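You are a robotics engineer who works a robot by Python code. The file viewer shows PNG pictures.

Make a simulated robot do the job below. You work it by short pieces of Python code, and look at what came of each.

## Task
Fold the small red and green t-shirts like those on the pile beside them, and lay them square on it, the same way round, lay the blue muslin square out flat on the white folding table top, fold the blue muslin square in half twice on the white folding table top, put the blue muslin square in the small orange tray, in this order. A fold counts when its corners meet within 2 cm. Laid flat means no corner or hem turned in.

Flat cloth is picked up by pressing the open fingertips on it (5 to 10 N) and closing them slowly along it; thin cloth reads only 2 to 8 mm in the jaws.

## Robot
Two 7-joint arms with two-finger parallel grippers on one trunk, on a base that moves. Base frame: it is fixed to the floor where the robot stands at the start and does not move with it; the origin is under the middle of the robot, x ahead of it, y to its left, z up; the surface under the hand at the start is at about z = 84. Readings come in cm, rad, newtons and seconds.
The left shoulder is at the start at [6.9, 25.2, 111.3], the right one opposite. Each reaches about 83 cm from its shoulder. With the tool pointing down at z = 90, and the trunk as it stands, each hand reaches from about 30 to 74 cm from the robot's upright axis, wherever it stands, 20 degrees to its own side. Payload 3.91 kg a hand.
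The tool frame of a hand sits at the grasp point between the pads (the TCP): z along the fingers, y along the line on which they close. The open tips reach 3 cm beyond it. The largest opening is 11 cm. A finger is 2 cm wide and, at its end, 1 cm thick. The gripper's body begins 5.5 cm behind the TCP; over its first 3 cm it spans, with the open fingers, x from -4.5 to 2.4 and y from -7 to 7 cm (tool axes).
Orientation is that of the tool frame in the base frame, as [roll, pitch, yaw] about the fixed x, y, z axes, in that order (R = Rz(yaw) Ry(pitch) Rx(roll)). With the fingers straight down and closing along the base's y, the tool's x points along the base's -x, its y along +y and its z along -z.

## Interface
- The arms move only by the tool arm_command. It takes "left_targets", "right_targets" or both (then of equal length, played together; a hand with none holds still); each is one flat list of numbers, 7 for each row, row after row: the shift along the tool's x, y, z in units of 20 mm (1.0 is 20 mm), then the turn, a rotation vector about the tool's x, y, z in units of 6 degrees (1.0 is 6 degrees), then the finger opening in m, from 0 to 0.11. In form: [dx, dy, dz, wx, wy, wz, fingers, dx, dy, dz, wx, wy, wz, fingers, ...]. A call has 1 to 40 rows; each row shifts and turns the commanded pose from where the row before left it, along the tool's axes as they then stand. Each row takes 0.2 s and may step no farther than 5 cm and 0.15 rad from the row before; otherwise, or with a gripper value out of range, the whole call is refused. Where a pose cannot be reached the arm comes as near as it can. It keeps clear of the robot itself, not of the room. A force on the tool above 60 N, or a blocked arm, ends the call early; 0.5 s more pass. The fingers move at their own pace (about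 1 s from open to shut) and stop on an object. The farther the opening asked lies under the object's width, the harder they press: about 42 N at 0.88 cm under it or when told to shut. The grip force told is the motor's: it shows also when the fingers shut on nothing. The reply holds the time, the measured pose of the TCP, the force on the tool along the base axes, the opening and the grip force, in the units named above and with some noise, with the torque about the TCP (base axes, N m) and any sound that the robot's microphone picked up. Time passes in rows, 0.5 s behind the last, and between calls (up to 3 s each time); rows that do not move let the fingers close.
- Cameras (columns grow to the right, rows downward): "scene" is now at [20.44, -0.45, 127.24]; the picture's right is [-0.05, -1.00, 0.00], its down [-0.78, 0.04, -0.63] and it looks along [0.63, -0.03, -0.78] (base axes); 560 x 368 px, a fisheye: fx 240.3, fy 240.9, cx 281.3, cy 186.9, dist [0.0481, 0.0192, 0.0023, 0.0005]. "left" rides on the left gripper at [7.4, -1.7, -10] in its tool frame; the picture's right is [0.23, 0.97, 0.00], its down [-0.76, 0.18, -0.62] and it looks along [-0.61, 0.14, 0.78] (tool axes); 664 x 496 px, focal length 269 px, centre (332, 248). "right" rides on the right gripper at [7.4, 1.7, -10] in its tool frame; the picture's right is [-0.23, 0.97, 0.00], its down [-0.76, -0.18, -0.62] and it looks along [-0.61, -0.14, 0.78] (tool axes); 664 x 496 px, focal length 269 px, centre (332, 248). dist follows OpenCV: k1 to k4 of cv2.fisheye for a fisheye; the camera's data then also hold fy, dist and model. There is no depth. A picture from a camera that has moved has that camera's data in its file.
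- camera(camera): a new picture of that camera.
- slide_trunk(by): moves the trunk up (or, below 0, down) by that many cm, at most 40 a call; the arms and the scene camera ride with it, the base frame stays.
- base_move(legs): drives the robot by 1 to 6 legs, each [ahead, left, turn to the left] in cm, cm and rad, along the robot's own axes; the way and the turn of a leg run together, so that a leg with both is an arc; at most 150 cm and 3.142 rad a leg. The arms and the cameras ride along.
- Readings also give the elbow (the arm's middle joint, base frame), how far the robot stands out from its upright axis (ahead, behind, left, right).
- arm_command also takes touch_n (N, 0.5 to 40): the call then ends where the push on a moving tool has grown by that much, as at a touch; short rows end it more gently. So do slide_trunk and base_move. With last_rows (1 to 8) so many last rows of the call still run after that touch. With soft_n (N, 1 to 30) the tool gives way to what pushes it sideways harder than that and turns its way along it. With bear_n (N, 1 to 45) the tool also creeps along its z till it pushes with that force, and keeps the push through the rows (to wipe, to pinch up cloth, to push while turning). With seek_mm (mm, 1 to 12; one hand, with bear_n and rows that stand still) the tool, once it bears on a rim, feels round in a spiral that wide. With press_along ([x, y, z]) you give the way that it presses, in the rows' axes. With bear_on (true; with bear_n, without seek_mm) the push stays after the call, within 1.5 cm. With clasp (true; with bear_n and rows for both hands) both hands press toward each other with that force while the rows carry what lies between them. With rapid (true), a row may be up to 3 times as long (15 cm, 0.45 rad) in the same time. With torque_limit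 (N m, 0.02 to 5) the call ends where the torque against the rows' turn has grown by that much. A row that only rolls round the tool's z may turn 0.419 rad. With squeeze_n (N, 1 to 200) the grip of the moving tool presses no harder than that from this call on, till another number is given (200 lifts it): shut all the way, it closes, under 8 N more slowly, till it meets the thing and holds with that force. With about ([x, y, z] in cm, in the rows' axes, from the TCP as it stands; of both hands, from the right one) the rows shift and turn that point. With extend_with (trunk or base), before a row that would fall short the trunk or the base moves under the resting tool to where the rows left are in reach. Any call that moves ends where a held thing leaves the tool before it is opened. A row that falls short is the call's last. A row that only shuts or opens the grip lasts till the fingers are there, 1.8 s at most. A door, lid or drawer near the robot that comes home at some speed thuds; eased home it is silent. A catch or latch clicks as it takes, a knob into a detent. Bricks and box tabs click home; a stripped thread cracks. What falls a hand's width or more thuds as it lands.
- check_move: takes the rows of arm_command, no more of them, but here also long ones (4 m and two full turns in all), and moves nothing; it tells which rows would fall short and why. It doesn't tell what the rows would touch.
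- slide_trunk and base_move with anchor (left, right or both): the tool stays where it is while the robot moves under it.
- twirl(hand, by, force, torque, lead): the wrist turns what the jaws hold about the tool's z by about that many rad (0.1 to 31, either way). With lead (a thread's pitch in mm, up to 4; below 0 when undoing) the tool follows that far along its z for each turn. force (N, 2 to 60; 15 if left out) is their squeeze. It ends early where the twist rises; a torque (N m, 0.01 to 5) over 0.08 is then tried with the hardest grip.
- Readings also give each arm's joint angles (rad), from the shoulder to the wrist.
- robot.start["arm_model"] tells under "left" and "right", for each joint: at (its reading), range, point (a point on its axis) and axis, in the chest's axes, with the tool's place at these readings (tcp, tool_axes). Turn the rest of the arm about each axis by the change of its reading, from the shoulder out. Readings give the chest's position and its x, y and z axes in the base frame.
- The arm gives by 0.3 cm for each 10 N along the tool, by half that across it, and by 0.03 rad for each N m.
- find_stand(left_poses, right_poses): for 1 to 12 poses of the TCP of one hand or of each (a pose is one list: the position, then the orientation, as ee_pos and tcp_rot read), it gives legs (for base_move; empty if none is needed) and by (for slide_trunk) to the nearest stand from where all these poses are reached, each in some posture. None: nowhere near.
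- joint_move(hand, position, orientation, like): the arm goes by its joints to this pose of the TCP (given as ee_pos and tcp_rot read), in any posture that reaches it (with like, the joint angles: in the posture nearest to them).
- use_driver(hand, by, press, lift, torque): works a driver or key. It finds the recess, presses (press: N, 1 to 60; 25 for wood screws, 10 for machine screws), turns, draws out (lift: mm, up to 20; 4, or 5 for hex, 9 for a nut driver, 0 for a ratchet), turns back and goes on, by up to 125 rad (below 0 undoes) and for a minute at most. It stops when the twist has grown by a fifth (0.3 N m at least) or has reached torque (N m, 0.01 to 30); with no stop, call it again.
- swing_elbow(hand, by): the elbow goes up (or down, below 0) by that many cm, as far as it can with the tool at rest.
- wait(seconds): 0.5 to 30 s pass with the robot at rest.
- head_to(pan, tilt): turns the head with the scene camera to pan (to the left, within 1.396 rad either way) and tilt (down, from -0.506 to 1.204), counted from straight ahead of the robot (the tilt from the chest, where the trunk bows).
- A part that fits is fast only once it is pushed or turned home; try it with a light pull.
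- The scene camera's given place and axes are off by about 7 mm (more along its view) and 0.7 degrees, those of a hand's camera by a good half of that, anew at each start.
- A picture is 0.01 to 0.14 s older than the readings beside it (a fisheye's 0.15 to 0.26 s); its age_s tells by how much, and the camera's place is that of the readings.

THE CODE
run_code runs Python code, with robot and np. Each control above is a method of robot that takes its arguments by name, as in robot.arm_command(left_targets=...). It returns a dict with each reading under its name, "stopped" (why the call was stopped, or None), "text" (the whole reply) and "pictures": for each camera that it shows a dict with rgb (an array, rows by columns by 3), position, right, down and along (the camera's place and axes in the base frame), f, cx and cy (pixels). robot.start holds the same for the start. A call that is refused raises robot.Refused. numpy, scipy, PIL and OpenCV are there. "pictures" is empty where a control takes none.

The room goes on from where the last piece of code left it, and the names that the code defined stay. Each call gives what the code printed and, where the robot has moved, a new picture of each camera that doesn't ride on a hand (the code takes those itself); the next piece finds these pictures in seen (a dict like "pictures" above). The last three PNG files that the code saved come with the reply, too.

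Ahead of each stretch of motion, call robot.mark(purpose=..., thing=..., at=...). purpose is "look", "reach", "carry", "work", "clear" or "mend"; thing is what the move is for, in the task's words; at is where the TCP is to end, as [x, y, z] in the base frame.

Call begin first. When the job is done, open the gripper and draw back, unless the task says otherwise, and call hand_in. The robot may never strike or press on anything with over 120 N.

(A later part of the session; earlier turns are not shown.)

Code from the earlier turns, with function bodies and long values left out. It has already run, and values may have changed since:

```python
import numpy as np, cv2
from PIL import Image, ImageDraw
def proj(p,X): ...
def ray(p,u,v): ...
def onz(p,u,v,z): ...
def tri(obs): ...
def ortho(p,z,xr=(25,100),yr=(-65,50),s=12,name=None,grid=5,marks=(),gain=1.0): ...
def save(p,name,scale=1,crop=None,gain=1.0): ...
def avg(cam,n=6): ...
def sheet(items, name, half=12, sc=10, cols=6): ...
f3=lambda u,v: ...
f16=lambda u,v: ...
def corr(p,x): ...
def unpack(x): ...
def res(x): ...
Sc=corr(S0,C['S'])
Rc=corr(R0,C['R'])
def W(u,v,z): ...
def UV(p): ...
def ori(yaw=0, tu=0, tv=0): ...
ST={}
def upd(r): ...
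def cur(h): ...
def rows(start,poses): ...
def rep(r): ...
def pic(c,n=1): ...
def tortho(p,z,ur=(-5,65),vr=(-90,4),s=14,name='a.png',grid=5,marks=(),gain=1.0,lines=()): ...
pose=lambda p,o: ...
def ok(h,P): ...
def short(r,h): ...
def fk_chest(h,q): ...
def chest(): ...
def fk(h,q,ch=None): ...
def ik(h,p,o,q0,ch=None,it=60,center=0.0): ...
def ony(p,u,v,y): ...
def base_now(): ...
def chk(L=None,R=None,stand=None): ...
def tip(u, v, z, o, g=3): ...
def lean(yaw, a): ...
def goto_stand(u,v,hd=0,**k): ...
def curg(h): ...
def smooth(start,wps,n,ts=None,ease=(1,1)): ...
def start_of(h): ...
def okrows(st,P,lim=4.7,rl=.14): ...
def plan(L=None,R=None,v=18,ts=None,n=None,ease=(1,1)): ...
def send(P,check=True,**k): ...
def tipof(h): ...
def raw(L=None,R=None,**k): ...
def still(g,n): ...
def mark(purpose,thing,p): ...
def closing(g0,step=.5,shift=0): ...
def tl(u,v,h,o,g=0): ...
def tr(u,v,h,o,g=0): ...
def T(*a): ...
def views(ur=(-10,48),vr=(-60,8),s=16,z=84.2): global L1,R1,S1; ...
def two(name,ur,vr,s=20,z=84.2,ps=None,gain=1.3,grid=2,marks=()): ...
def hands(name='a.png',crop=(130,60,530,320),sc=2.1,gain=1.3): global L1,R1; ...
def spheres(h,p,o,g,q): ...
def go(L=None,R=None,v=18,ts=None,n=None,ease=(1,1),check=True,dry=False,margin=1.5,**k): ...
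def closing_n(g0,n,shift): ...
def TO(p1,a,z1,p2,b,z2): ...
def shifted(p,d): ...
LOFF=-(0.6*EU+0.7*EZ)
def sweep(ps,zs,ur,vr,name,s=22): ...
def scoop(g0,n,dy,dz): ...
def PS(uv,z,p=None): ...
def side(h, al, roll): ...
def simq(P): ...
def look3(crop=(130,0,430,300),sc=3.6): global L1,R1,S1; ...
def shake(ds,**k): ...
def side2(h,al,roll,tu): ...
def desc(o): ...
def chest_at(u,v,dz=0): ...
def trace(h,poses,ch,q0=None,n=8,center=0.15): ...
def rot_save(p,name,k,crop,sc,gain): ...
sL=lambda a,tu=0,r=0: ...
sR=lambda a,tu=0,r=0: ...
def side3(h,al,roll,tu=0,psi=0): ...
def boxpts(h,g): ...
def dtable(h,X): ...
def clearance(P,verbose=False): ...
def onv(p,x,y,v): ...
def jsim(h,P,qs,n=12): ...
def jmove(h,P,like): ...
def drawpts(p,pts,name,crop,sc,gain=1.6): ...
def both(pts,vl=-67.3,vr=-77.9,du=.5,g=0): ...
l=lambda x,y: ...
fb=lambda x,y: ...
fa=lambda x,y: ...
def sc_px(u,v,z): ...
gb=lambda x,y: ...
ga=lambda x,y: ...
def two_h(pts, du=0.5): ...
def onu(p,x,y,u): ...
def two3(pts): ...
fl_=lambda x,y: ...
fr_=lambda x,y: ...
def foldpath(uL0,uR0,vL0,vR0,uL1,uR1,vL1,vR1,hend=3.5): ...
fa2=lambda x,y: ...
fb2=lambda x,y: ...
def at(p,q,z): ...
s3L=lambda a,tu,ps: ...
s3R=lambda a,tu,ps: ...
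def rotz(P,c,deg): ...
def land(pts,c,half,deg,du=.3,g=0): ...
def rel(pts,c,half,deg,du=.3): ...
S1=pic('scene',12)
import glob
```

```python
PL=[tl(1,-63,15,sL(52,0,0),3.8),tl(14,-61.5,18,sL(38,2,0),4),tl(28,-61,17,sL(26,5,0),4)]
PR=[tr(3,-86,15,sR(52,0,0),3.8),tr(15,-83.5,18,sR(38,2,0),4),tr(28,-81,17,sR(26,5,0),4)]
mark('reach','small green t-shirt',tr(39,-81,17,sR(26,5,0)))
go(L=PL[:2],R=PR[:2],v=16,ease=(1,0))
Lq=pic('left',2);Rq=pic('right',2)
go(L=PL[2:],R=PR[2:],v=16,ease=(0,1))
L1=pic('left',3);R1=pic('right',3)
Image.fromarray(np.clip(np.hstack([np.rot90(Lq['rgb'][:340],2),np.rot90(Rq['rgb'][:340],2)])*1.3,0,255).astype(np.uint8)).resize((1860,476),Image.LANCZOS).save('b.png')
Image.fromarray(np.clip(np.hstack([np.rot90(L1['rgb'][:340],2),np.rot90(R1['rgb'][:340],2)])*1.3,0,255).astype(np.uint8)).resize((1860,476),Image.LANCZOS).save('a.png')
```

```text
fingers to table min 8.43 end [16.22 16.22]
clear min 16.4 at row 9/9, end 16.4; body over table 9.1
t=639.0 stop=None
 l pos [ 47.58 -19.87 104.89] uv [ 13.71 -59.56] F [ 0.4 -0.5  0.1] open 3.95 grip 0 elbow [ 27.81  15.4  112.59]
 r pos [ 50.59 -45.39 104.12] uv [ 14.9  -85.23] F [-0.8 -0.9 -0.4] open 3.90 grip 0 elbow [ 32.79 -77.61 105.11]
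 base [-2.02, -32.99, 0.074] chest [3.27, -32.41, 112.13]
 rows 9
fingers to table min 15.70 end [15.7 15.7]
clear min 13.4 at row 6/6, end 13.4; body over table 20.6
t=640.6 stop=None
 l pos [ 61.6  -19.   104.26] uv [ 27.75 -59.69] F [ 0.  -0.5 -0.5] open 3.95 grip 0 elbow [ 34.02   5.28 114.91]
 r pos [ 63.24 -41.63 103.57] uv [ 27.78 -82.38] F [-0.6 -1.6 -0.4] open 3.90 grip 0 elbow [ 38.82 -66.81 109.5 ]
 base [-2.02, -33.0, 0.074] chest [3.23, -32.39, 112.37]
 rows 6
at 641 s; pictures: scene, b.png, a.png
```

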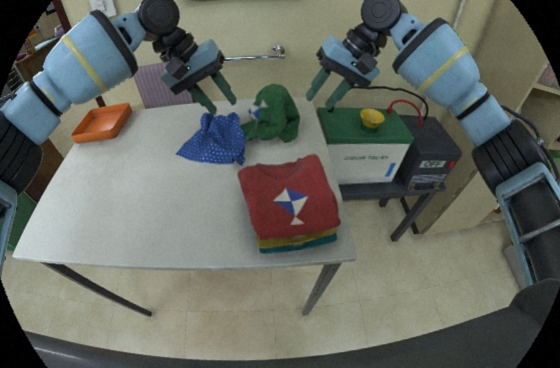

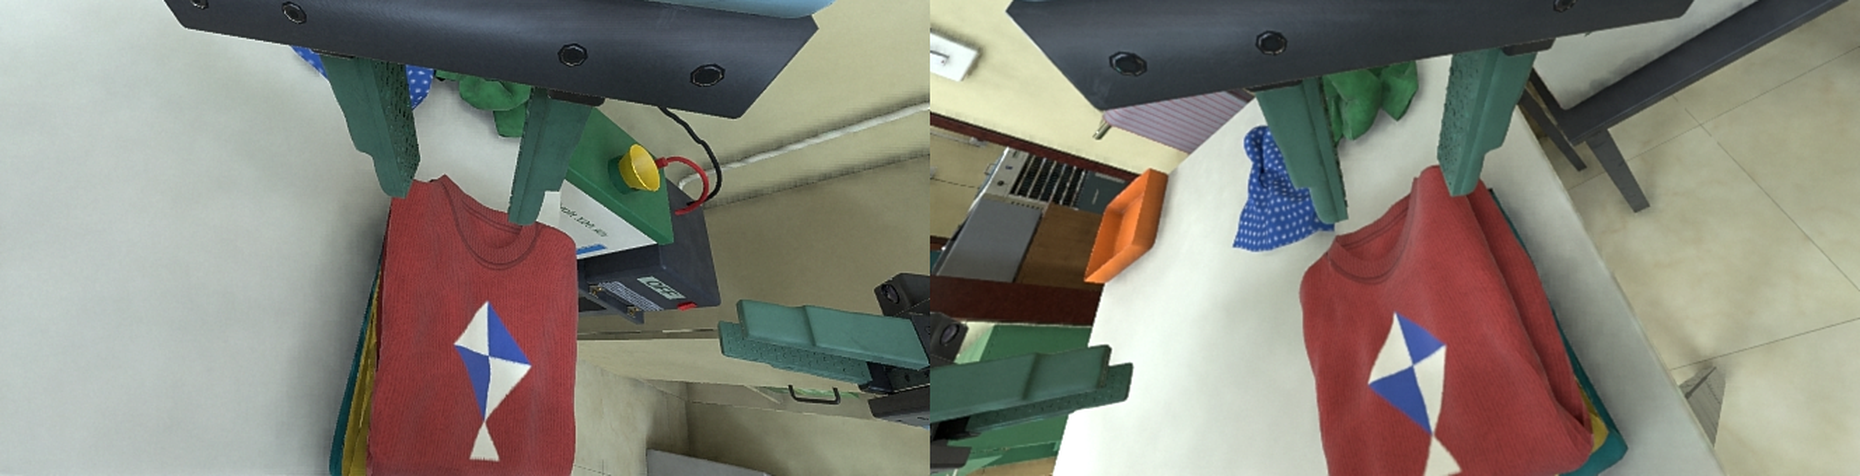

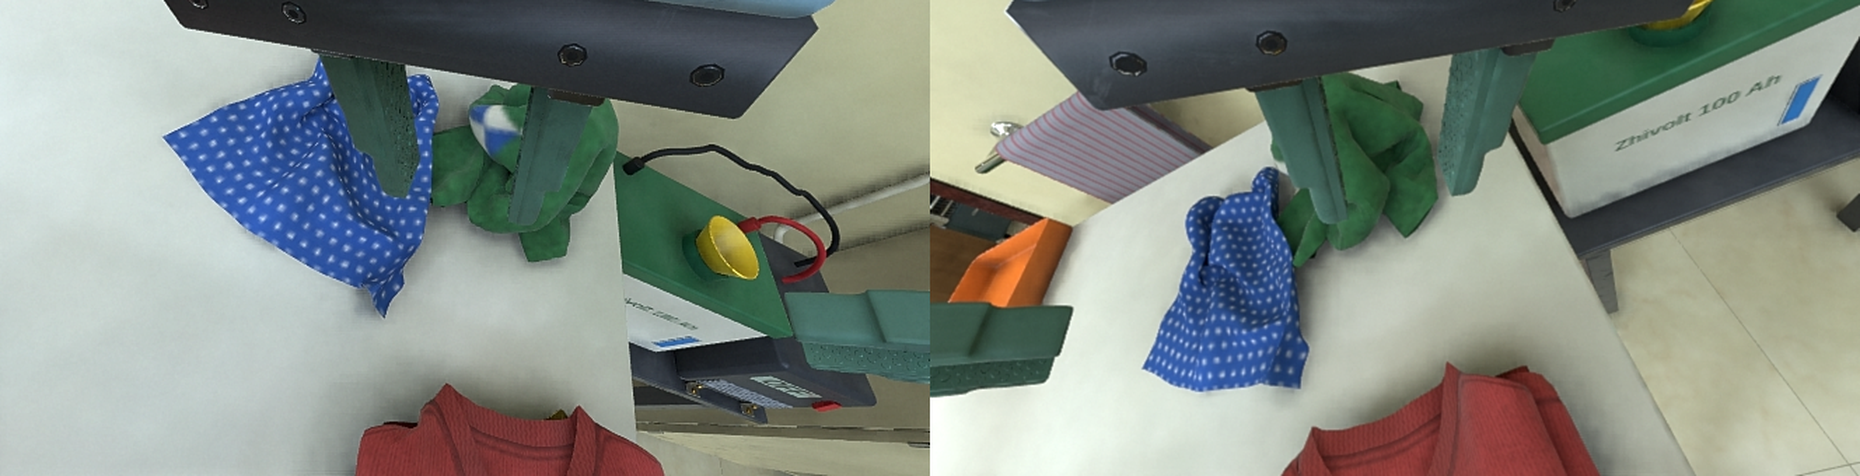

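```python
Lp_,Rp_=L1,R1
goto_stand(-25.5,-69)
L1=pic('left',4);R1=pic('right',4);S1=pic('scene',8)
rot_save(L1,'a.png',180,(130,70,430,330),3.6,1.9)
rot_save(R1,'b.png',180,(230,70,530,330),3.6,1.9)
save(S1,'s.png',9,crop=(220,85,330,185),gain=1.9)
```

```text
t=642.4 stop=None
 l pos [ 72.42 -18.05 104.31] uv [ 38.61 -59.51] F [ 0.1 -0.5 -0.2] open 3.95 grip 0 elbow [ 44.79   6.41 114.89]
 r pos [ 74.07 -40.68 103.6 ] uv [ 38.65 -82.2 ] F [-0.3 -1.2 -0.4] open 3.90 grip 0 elbow [ 49.7  -65.79 109.49]
 base [9.39, -31.86, 0.073] chest [14.05, -31.42, 112.39]
stand [-25.24 -68.81] 0.11259190445500881
at 642 s; pictures: scene, a.png, b.png, s.png
```

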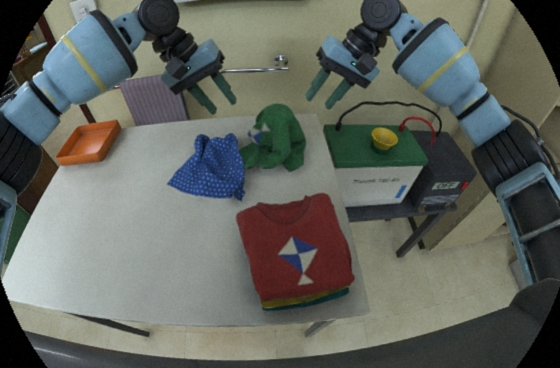

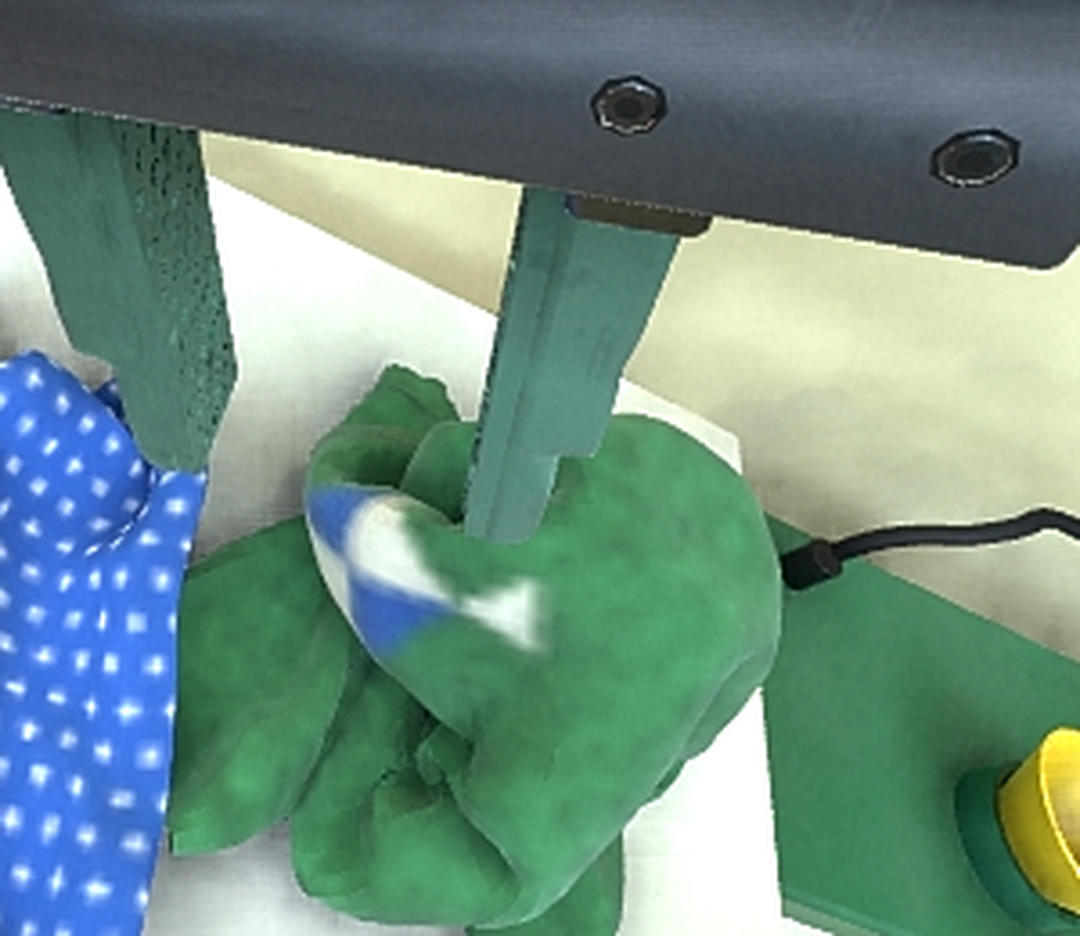

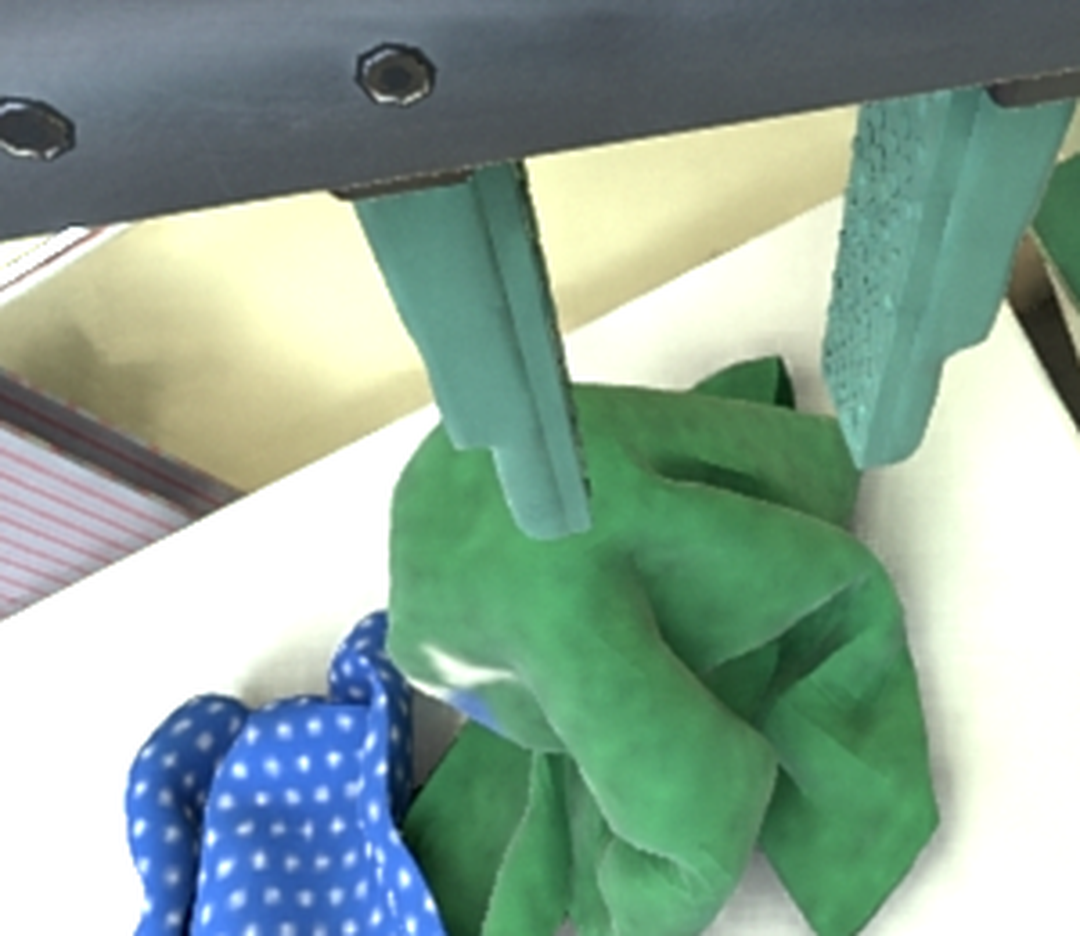

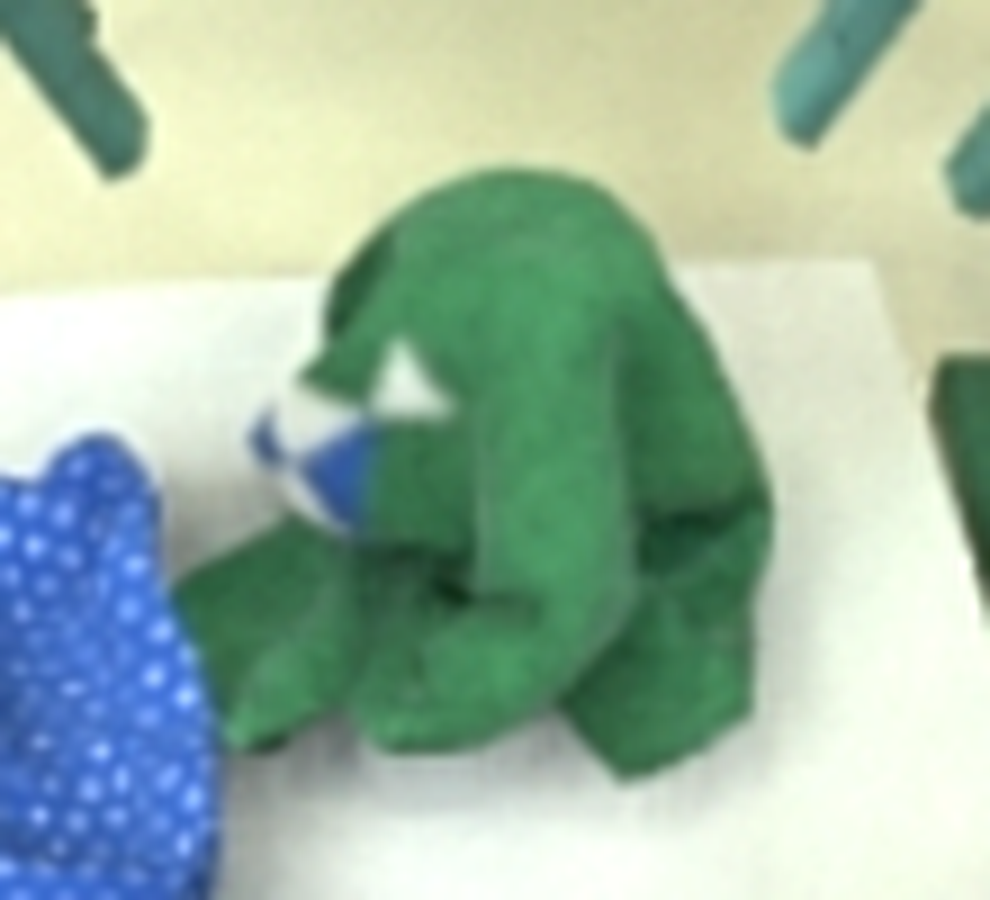

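```python
def enh(p,name,k,crop,sc,lo=15,hi=120,ch=1):
    g=p['rgb'][...,ch].astype(float);a=np.clip((g-lo)/(hi-lo),0,1)*255
    im=Image.fromarray(a.astype(np.uint8)).crop(crop);im=im.resize((int(im.width*sc),int(im.height*sc)),Image.BICUBIC).rotate(k,expand=True)
    if name: im.save(name)
    return im
R1=pic('right',10);L1=pic('left',10)
enh(R1,'b.png',180,(250,30,450,250),5,25,115)
enh(L1,'a.png',180,(200,20,410,245),4.8,25,115)
enh(Rp_,'d.png',180,(280,130,460,300),5.5,25,115)
```

```text
at 642 s; pictures: b.png, a.png, d.png
```

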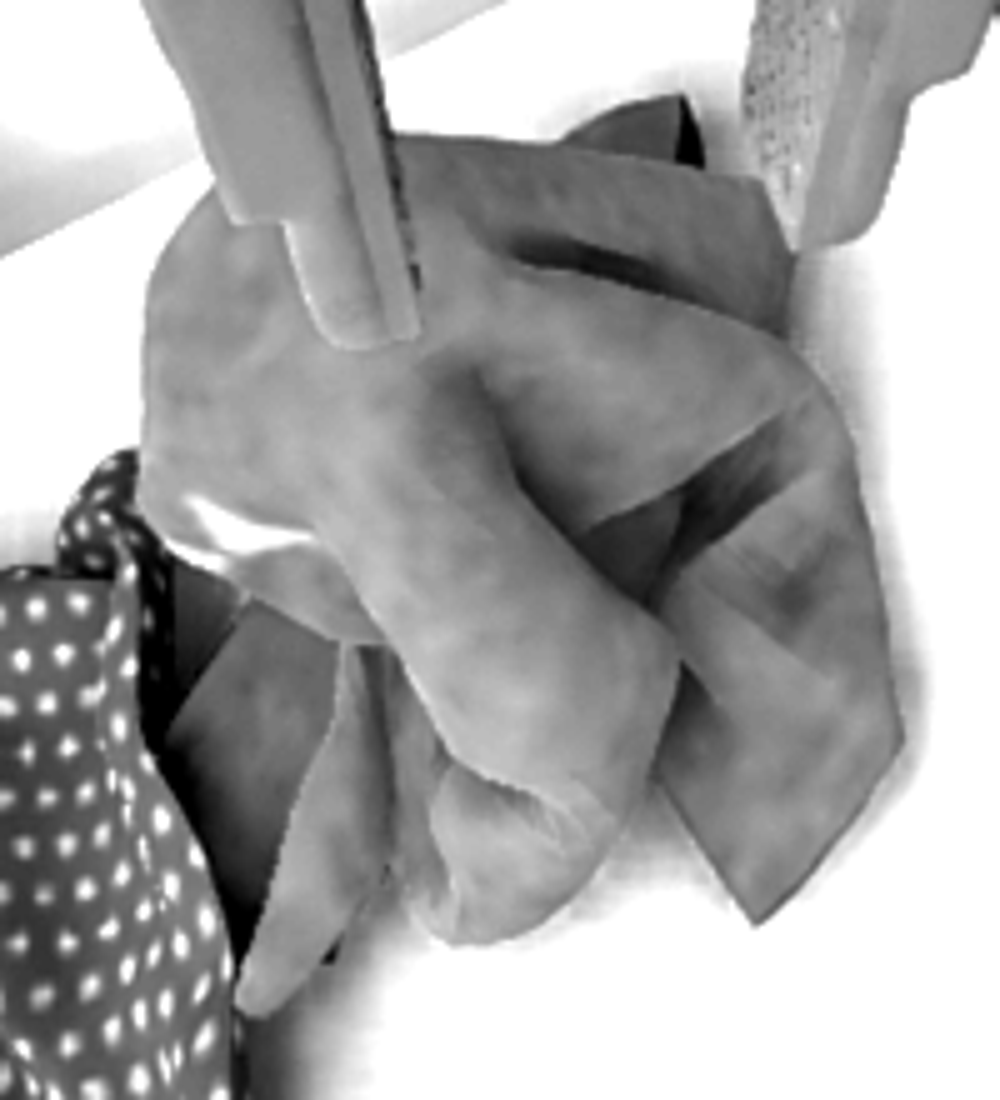

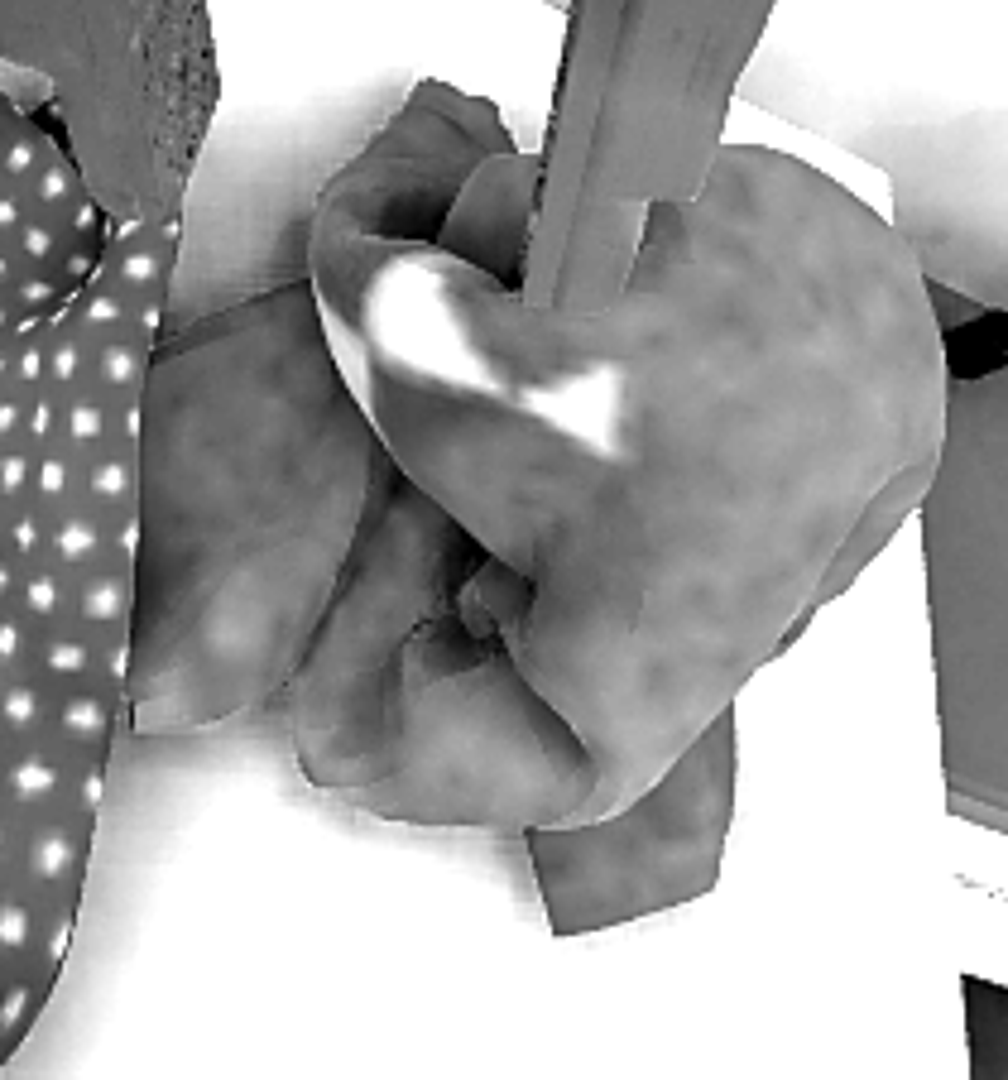

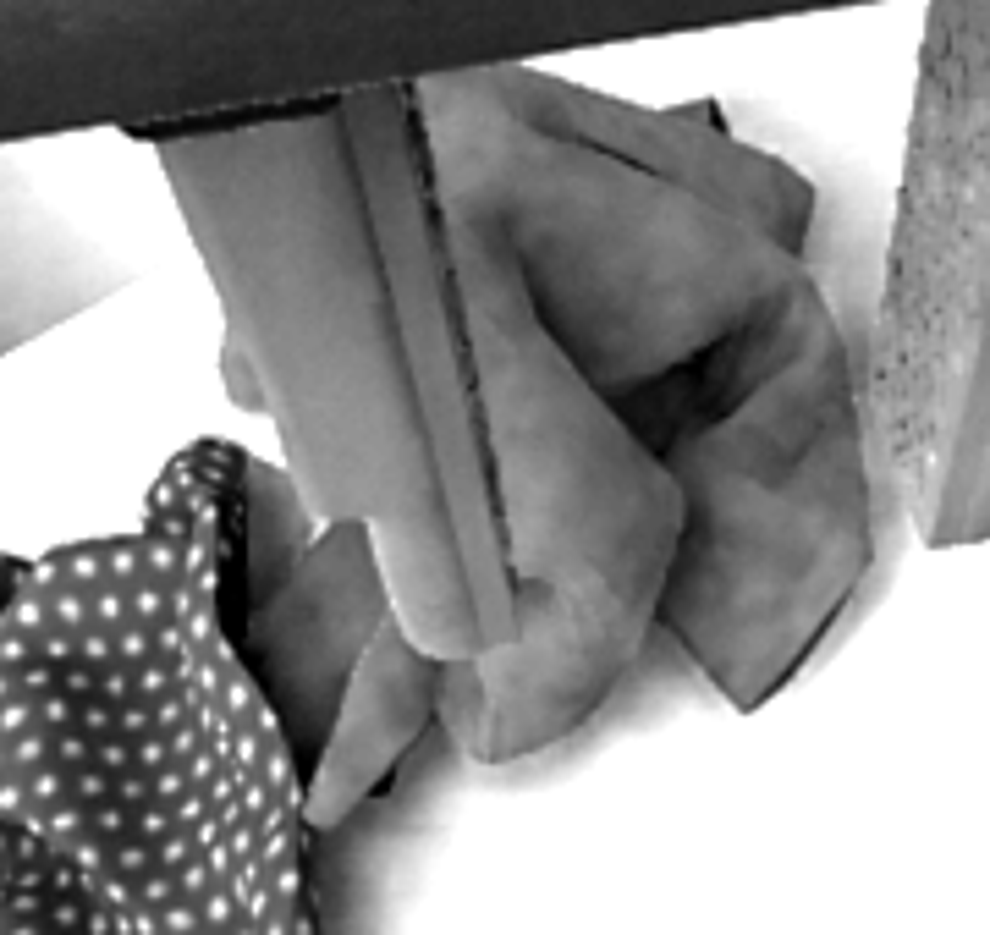

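```python
rb=lambda x,y:(450-x/5,250-y/5); la=lambda x,y:(410-x/4.8,245-y/4.8); rp=lambda x,y:(460-x/5.5,300-y/5.5)
Ls1=shifted(L1,LOFF)
print('corner',T((R1,*rb(758,922)),(Rp_,*rp(745,712))),T((R1,*rb(758,922)),(Ls1,*la(555,935))))
print('v2',T((R1,*rb(903,742)),(Rp_,*rp(872,558))),T((R1,*rb(903,742)),(Ls1,*la(715,888))))
print('far',T((R1,*rb(682,97)),(Rp_,*rp(712,100))))
print('far2',T((R1,*rb(758,180)),(Rp_,*rp(812,188))))
print('left tip',T((R1,*rb(245,1010)),(Rp_,*rp(310,825))))
print('lump',T((R1,*rb(675,640)),(Rp_,*rp(682,495))))
print('side',[at(R1,rb(655,775),z) for z in(84.2,85.5)])
tortho(R1,84.6,ur=(30,58),vr=(-86,-58),s=32,name='d.png',grid=2,gain=1.9)
```

```text
corner (array([ 34.45, -74.55,  84.14]), array([0.01, 0.01])) (array([ 34.53, -74.58,  84.26]), array([0.09, 0.09]))
v2 (array([ 36.34, -78.44,  84.74]), array([0.05, 0.05])) (array([ 36.37, -78.37,  84.68]), array([0.01, 0.01]))
far (array([ 52.3 , -78.14,  84.98]), array([0.02, 0.02]))
far2 (array([ 51.91, -78.85,  80.39]), array([0.41, 0.41]))
left tip (array([ 35.56, -63.72,  85.27]), array([0.03, 0.03]))
lump (array([ 39.05, -74.94,  86.12]), array([0.03, 0.03]))
side [array([ 37.4, -73.1]), array([ 37. , -73.7])]
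at 642 s; pictures: d.png
```

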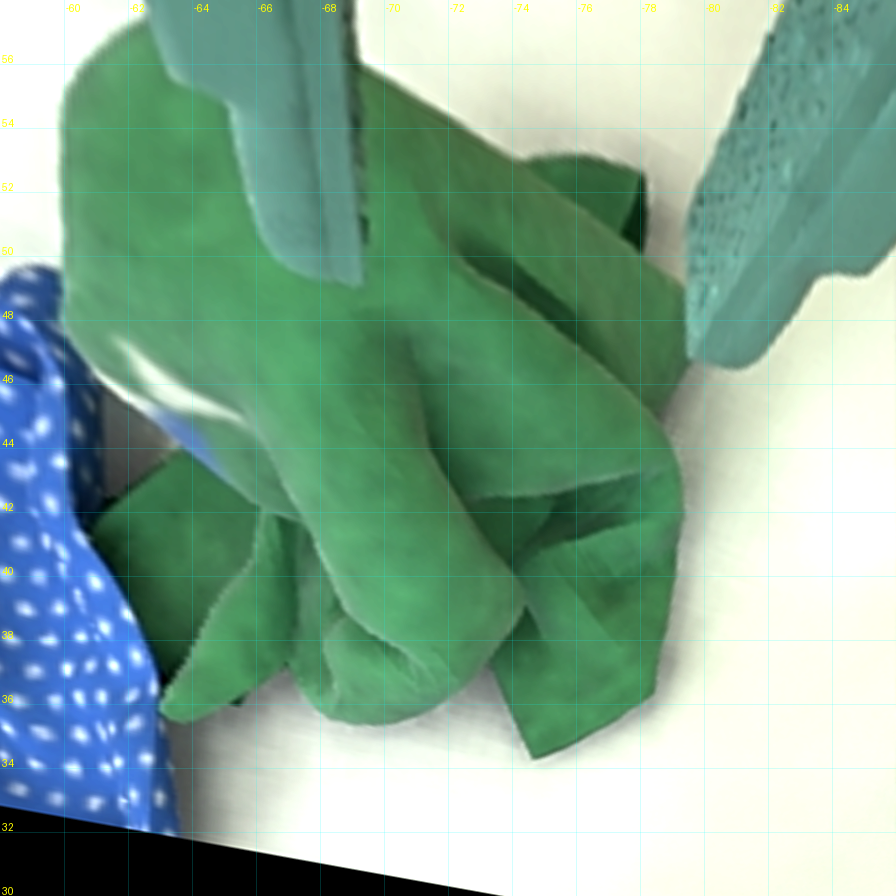

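```python
oG=side3('left',0,0,14,24)
print(desc(oG))
PL=[tl(35.5,-68,14,side3('left',16,0,10,10),3.4),tl(35,-74.5,7,side3('left',4,0,13,20),3.2),tl(36.2,-75.3,2.2,oG,3.2)]
PR=[tr(38,-87,19,sR(30,5,0),4),tr(37,-92,20,sR(34,5,0),4),tr(37,-93,20,sR(36,5,0),4)]
go(L=PL,R=PR,v=12,dry=True)
```

```text
x[-0.89 -0.39 -0.24] y[-0.41  0.91  0.  ] z[ 0.22  0.1  -0.97]
fingers to table min 2.06 end [ 2.06 20.78]
clear min 6.2 at row 9/13, end 8.7; body over table 10.0
  every row is in reach
at 642 s; pictures: scene
```

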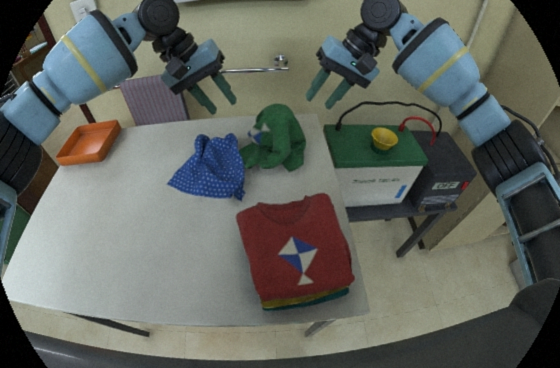

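```python
PL[-1]=tl(36.15,-75.45,2.2,oG,3.2)
mark('reach','small green t-shirt: hem corner',PL[-1])
go(L=PL,R=PR,v=12)
L1=pic('left',4);R1=pic('right',4)
rot_save(L1,'a.png',180,(190,60,490,330),3.4,2.2)
rot_save(R1,'b.png',180,(200,30,500,330),3.2,1.9)
```

```text
fingers to table min 2.06 end [ 2.06 20.78]
clear min 6.2 at row 10/13, end 8.6; body over table 10.0
t=645.3 stop=None
 l pos [ 70.51 -34.45  89.59] uv [ 35.54 -75.73] F [-0.3 -0.5  0.1] open 3.35 grip 0 elbow [ 46.7  -13.18 111.9 ]
 r pos [ 73.12 -53.39 106.27] uv [ 36.8  -94.81] F [-0.3 -1.  -0.6] open 3.90 grip 0 elbow [ 46.2  -73.7  108.42]
 base [9.42, -31.86, 0.073] chest [14.16, -31.45, 112.35]
 rows 13
at 645 s; pictures: scene, a.png, b.png
```

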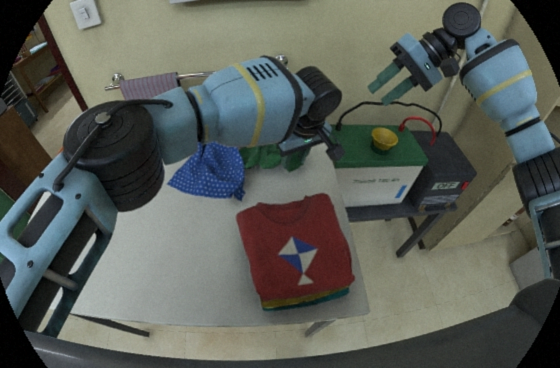

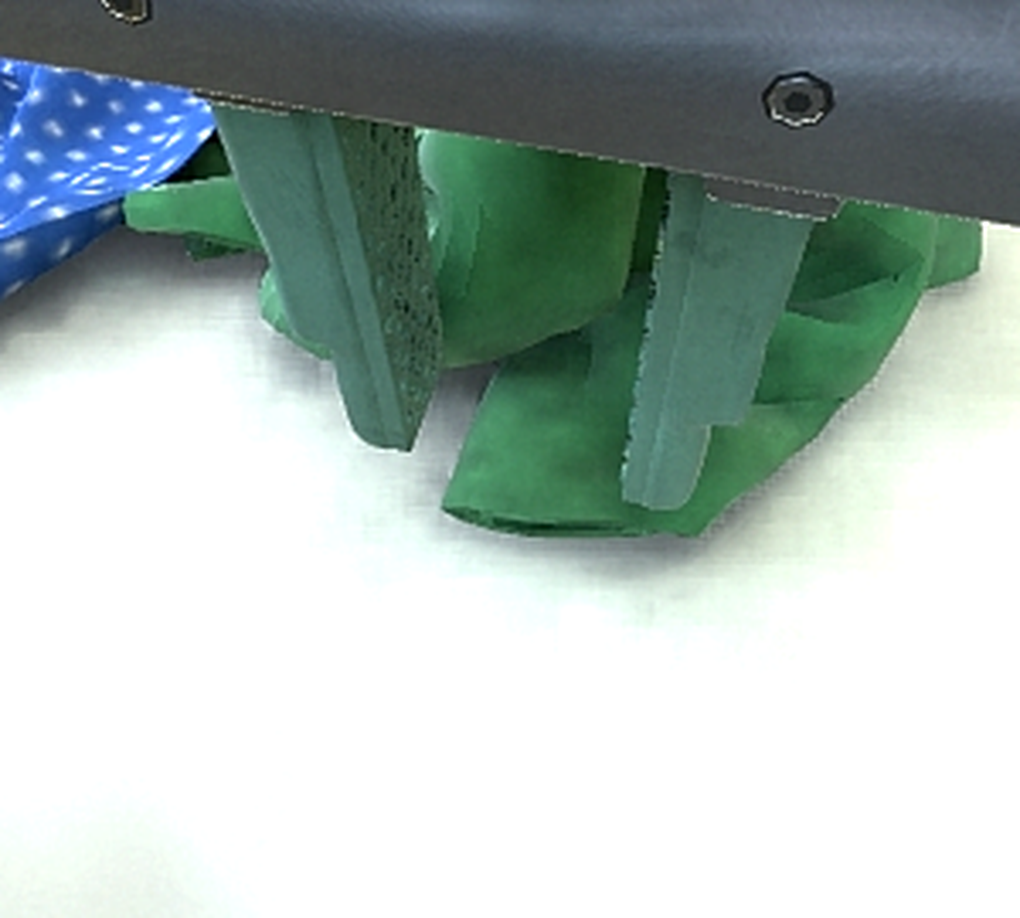

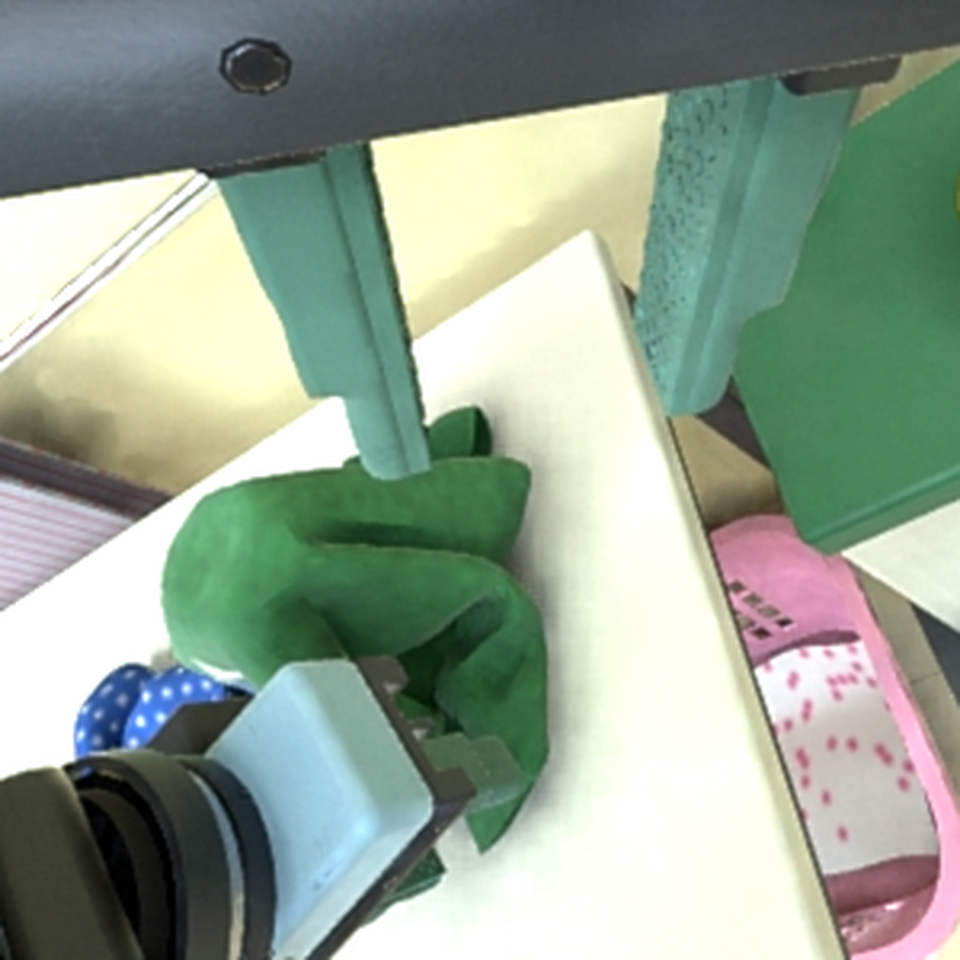

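```python
L1=pic('left',16)
enh(L1,'a.png',180,(270,150,380,240),9,10,100)
enh(R1,'b.png',180,(310,50,460,220),6,15,110)
```

```text
at 645 s; pictures: a.png, b.png
```

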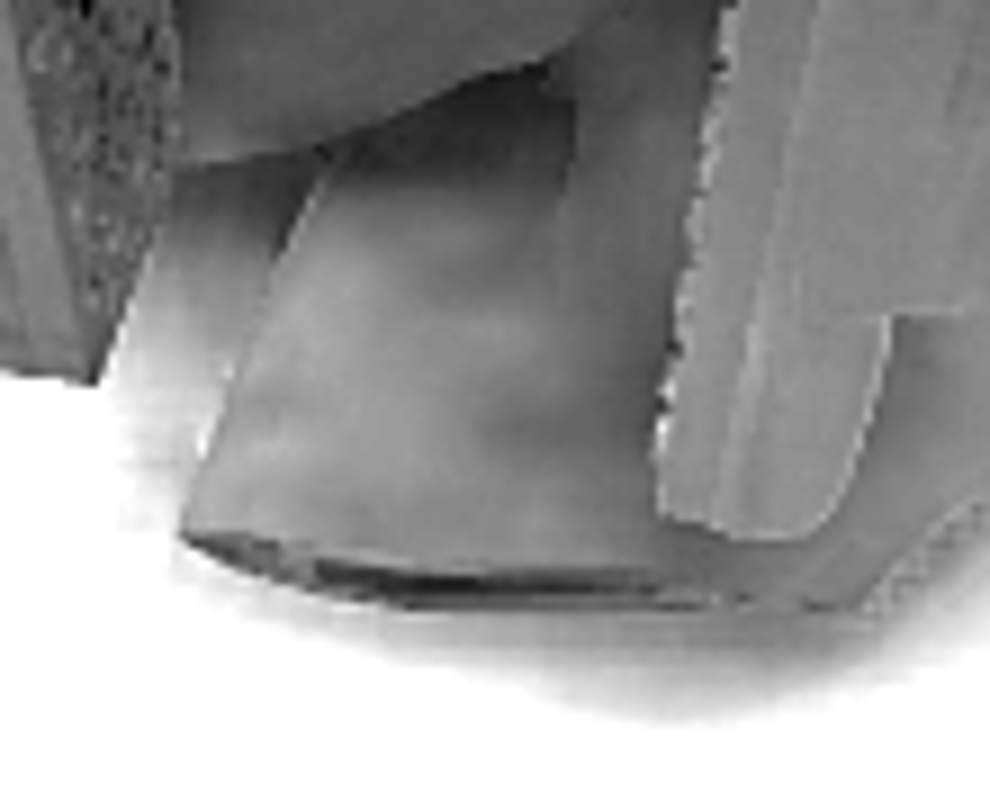

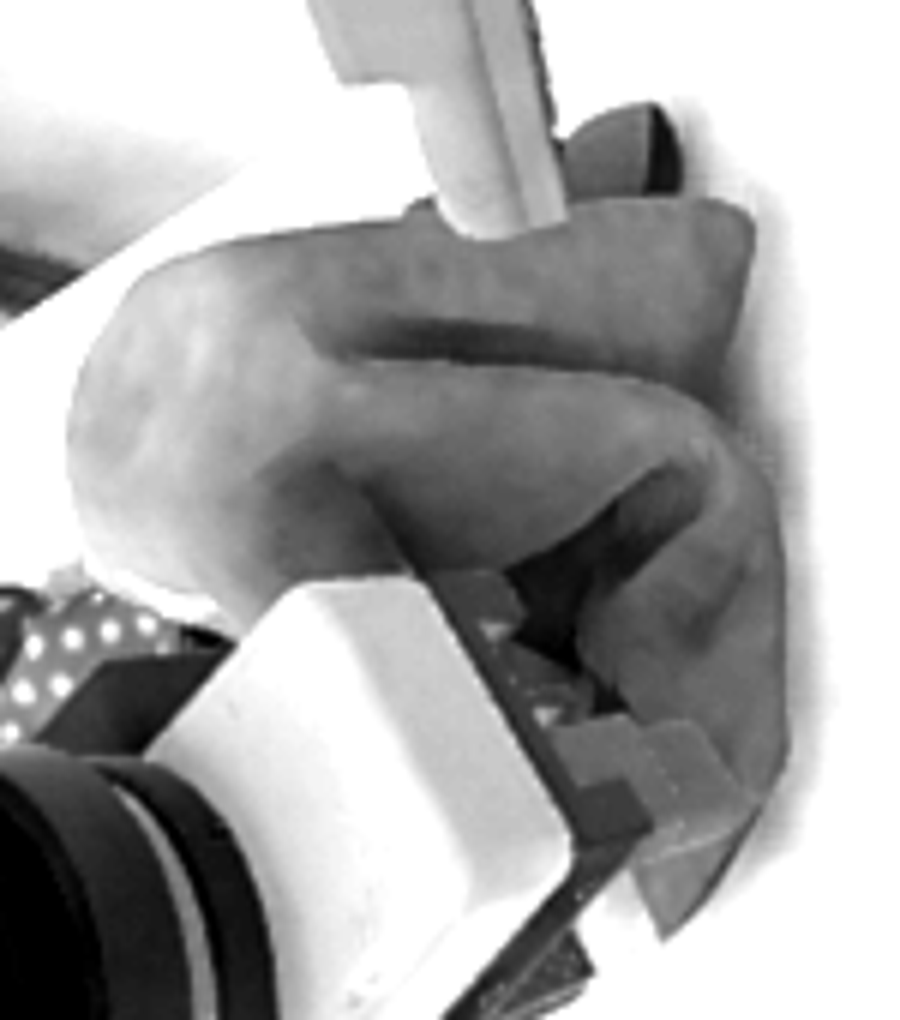

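```python
r=raw(L=still(3.2,7)+closing_n(3.2,6,.3)+still(0,2),bear_n=6)
L1=pic('left',4)
rot_save(L1,'a.png',180,(190,60,490,330),3.4,2.2)
```

```text
t=650.1 stop=None
 l pos [ 70.72 -33.83  87.78] uv [ 35.8  -75.13] F [ 0.4 -1.4  6.1] open 0.23 grip 42 elbow [ 46.81 -12.8  110.79]
 r pos [ 73.09 -53.34 106.28] uv [ 36.78 -94.76] F [-0.2 -1.  -0.5] open 3.90 grip 0 elbow [ 46.2  -73.7  108.42]
 base [9.42, -31.86, 0.073] chest [14.12, -31.42, 112.35]
 tips [ 36.47 -74.84  84.87] [ 36.99 -93.   103.86]
at 650 s; pictures: scene, a.png
```

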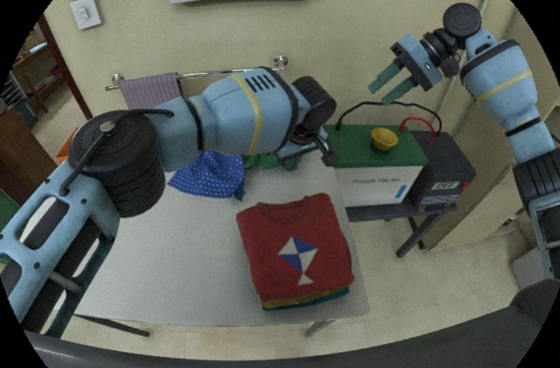

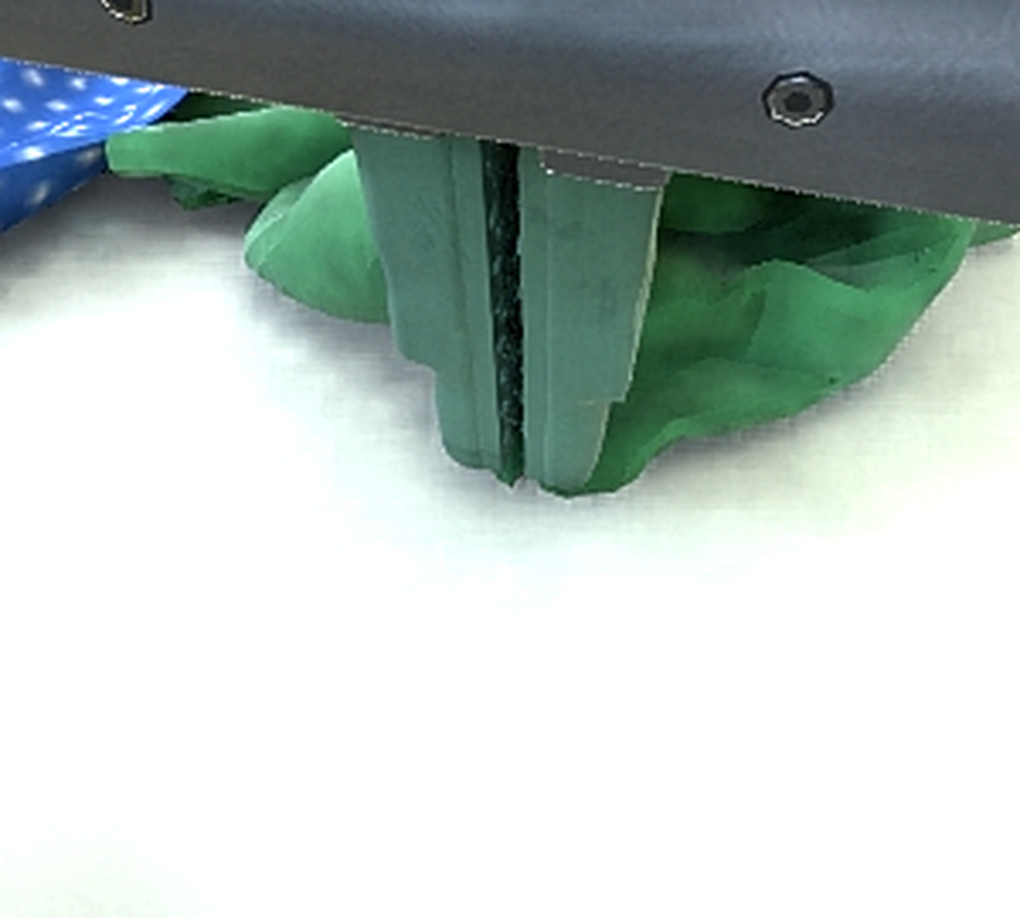

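```python
PL=[tl(36.3,-75.2,6,side3('left',6,0,14,20),0),tl(37,-73,16,side3('left',28,0,12,12),0),tl(38.5,-69,30,side3('left',55,0,8,8),0)]
mark('carry','small green t-shirt: lift it by a hem corner',PL[-1])
go(L=PL,v=12)
L1=pic('left',3);R1=pic('right',4);S1=pic('scene',8)
save(S1,'s.png',6,crop=(200,10,360,190),gain=1.7)
rot_save(R1,'b.png',180,(100,0,600,340),2.2,1.7)
```

```text
fingers to table min 1.02 end [29.15]
clear min 8.4 at row 3/15, end 22.1; body over table 8.8
t=653.5 stop=None
 l pos [ 72.21 -25.   115.93] uv [ 37.91 -66.43] F [ 0.5 -0.8 -0.6] open 0.17 grip 42 elbow [ 44.79   6.79 114.12]
 r pos [ 73.12 -53.31 106.21] uv [ 36.81 -94.73] F [-0.1 -1.  -0.6] open 3.90 grip 0 elbow [ 46.2  -73.71 108.3 ]
 base [9.41, -31.86, 0.073] chest [14.2, -31.39, 112.17]
 rows 15
at 655 s; pictures: scene, s.png, b.png
```

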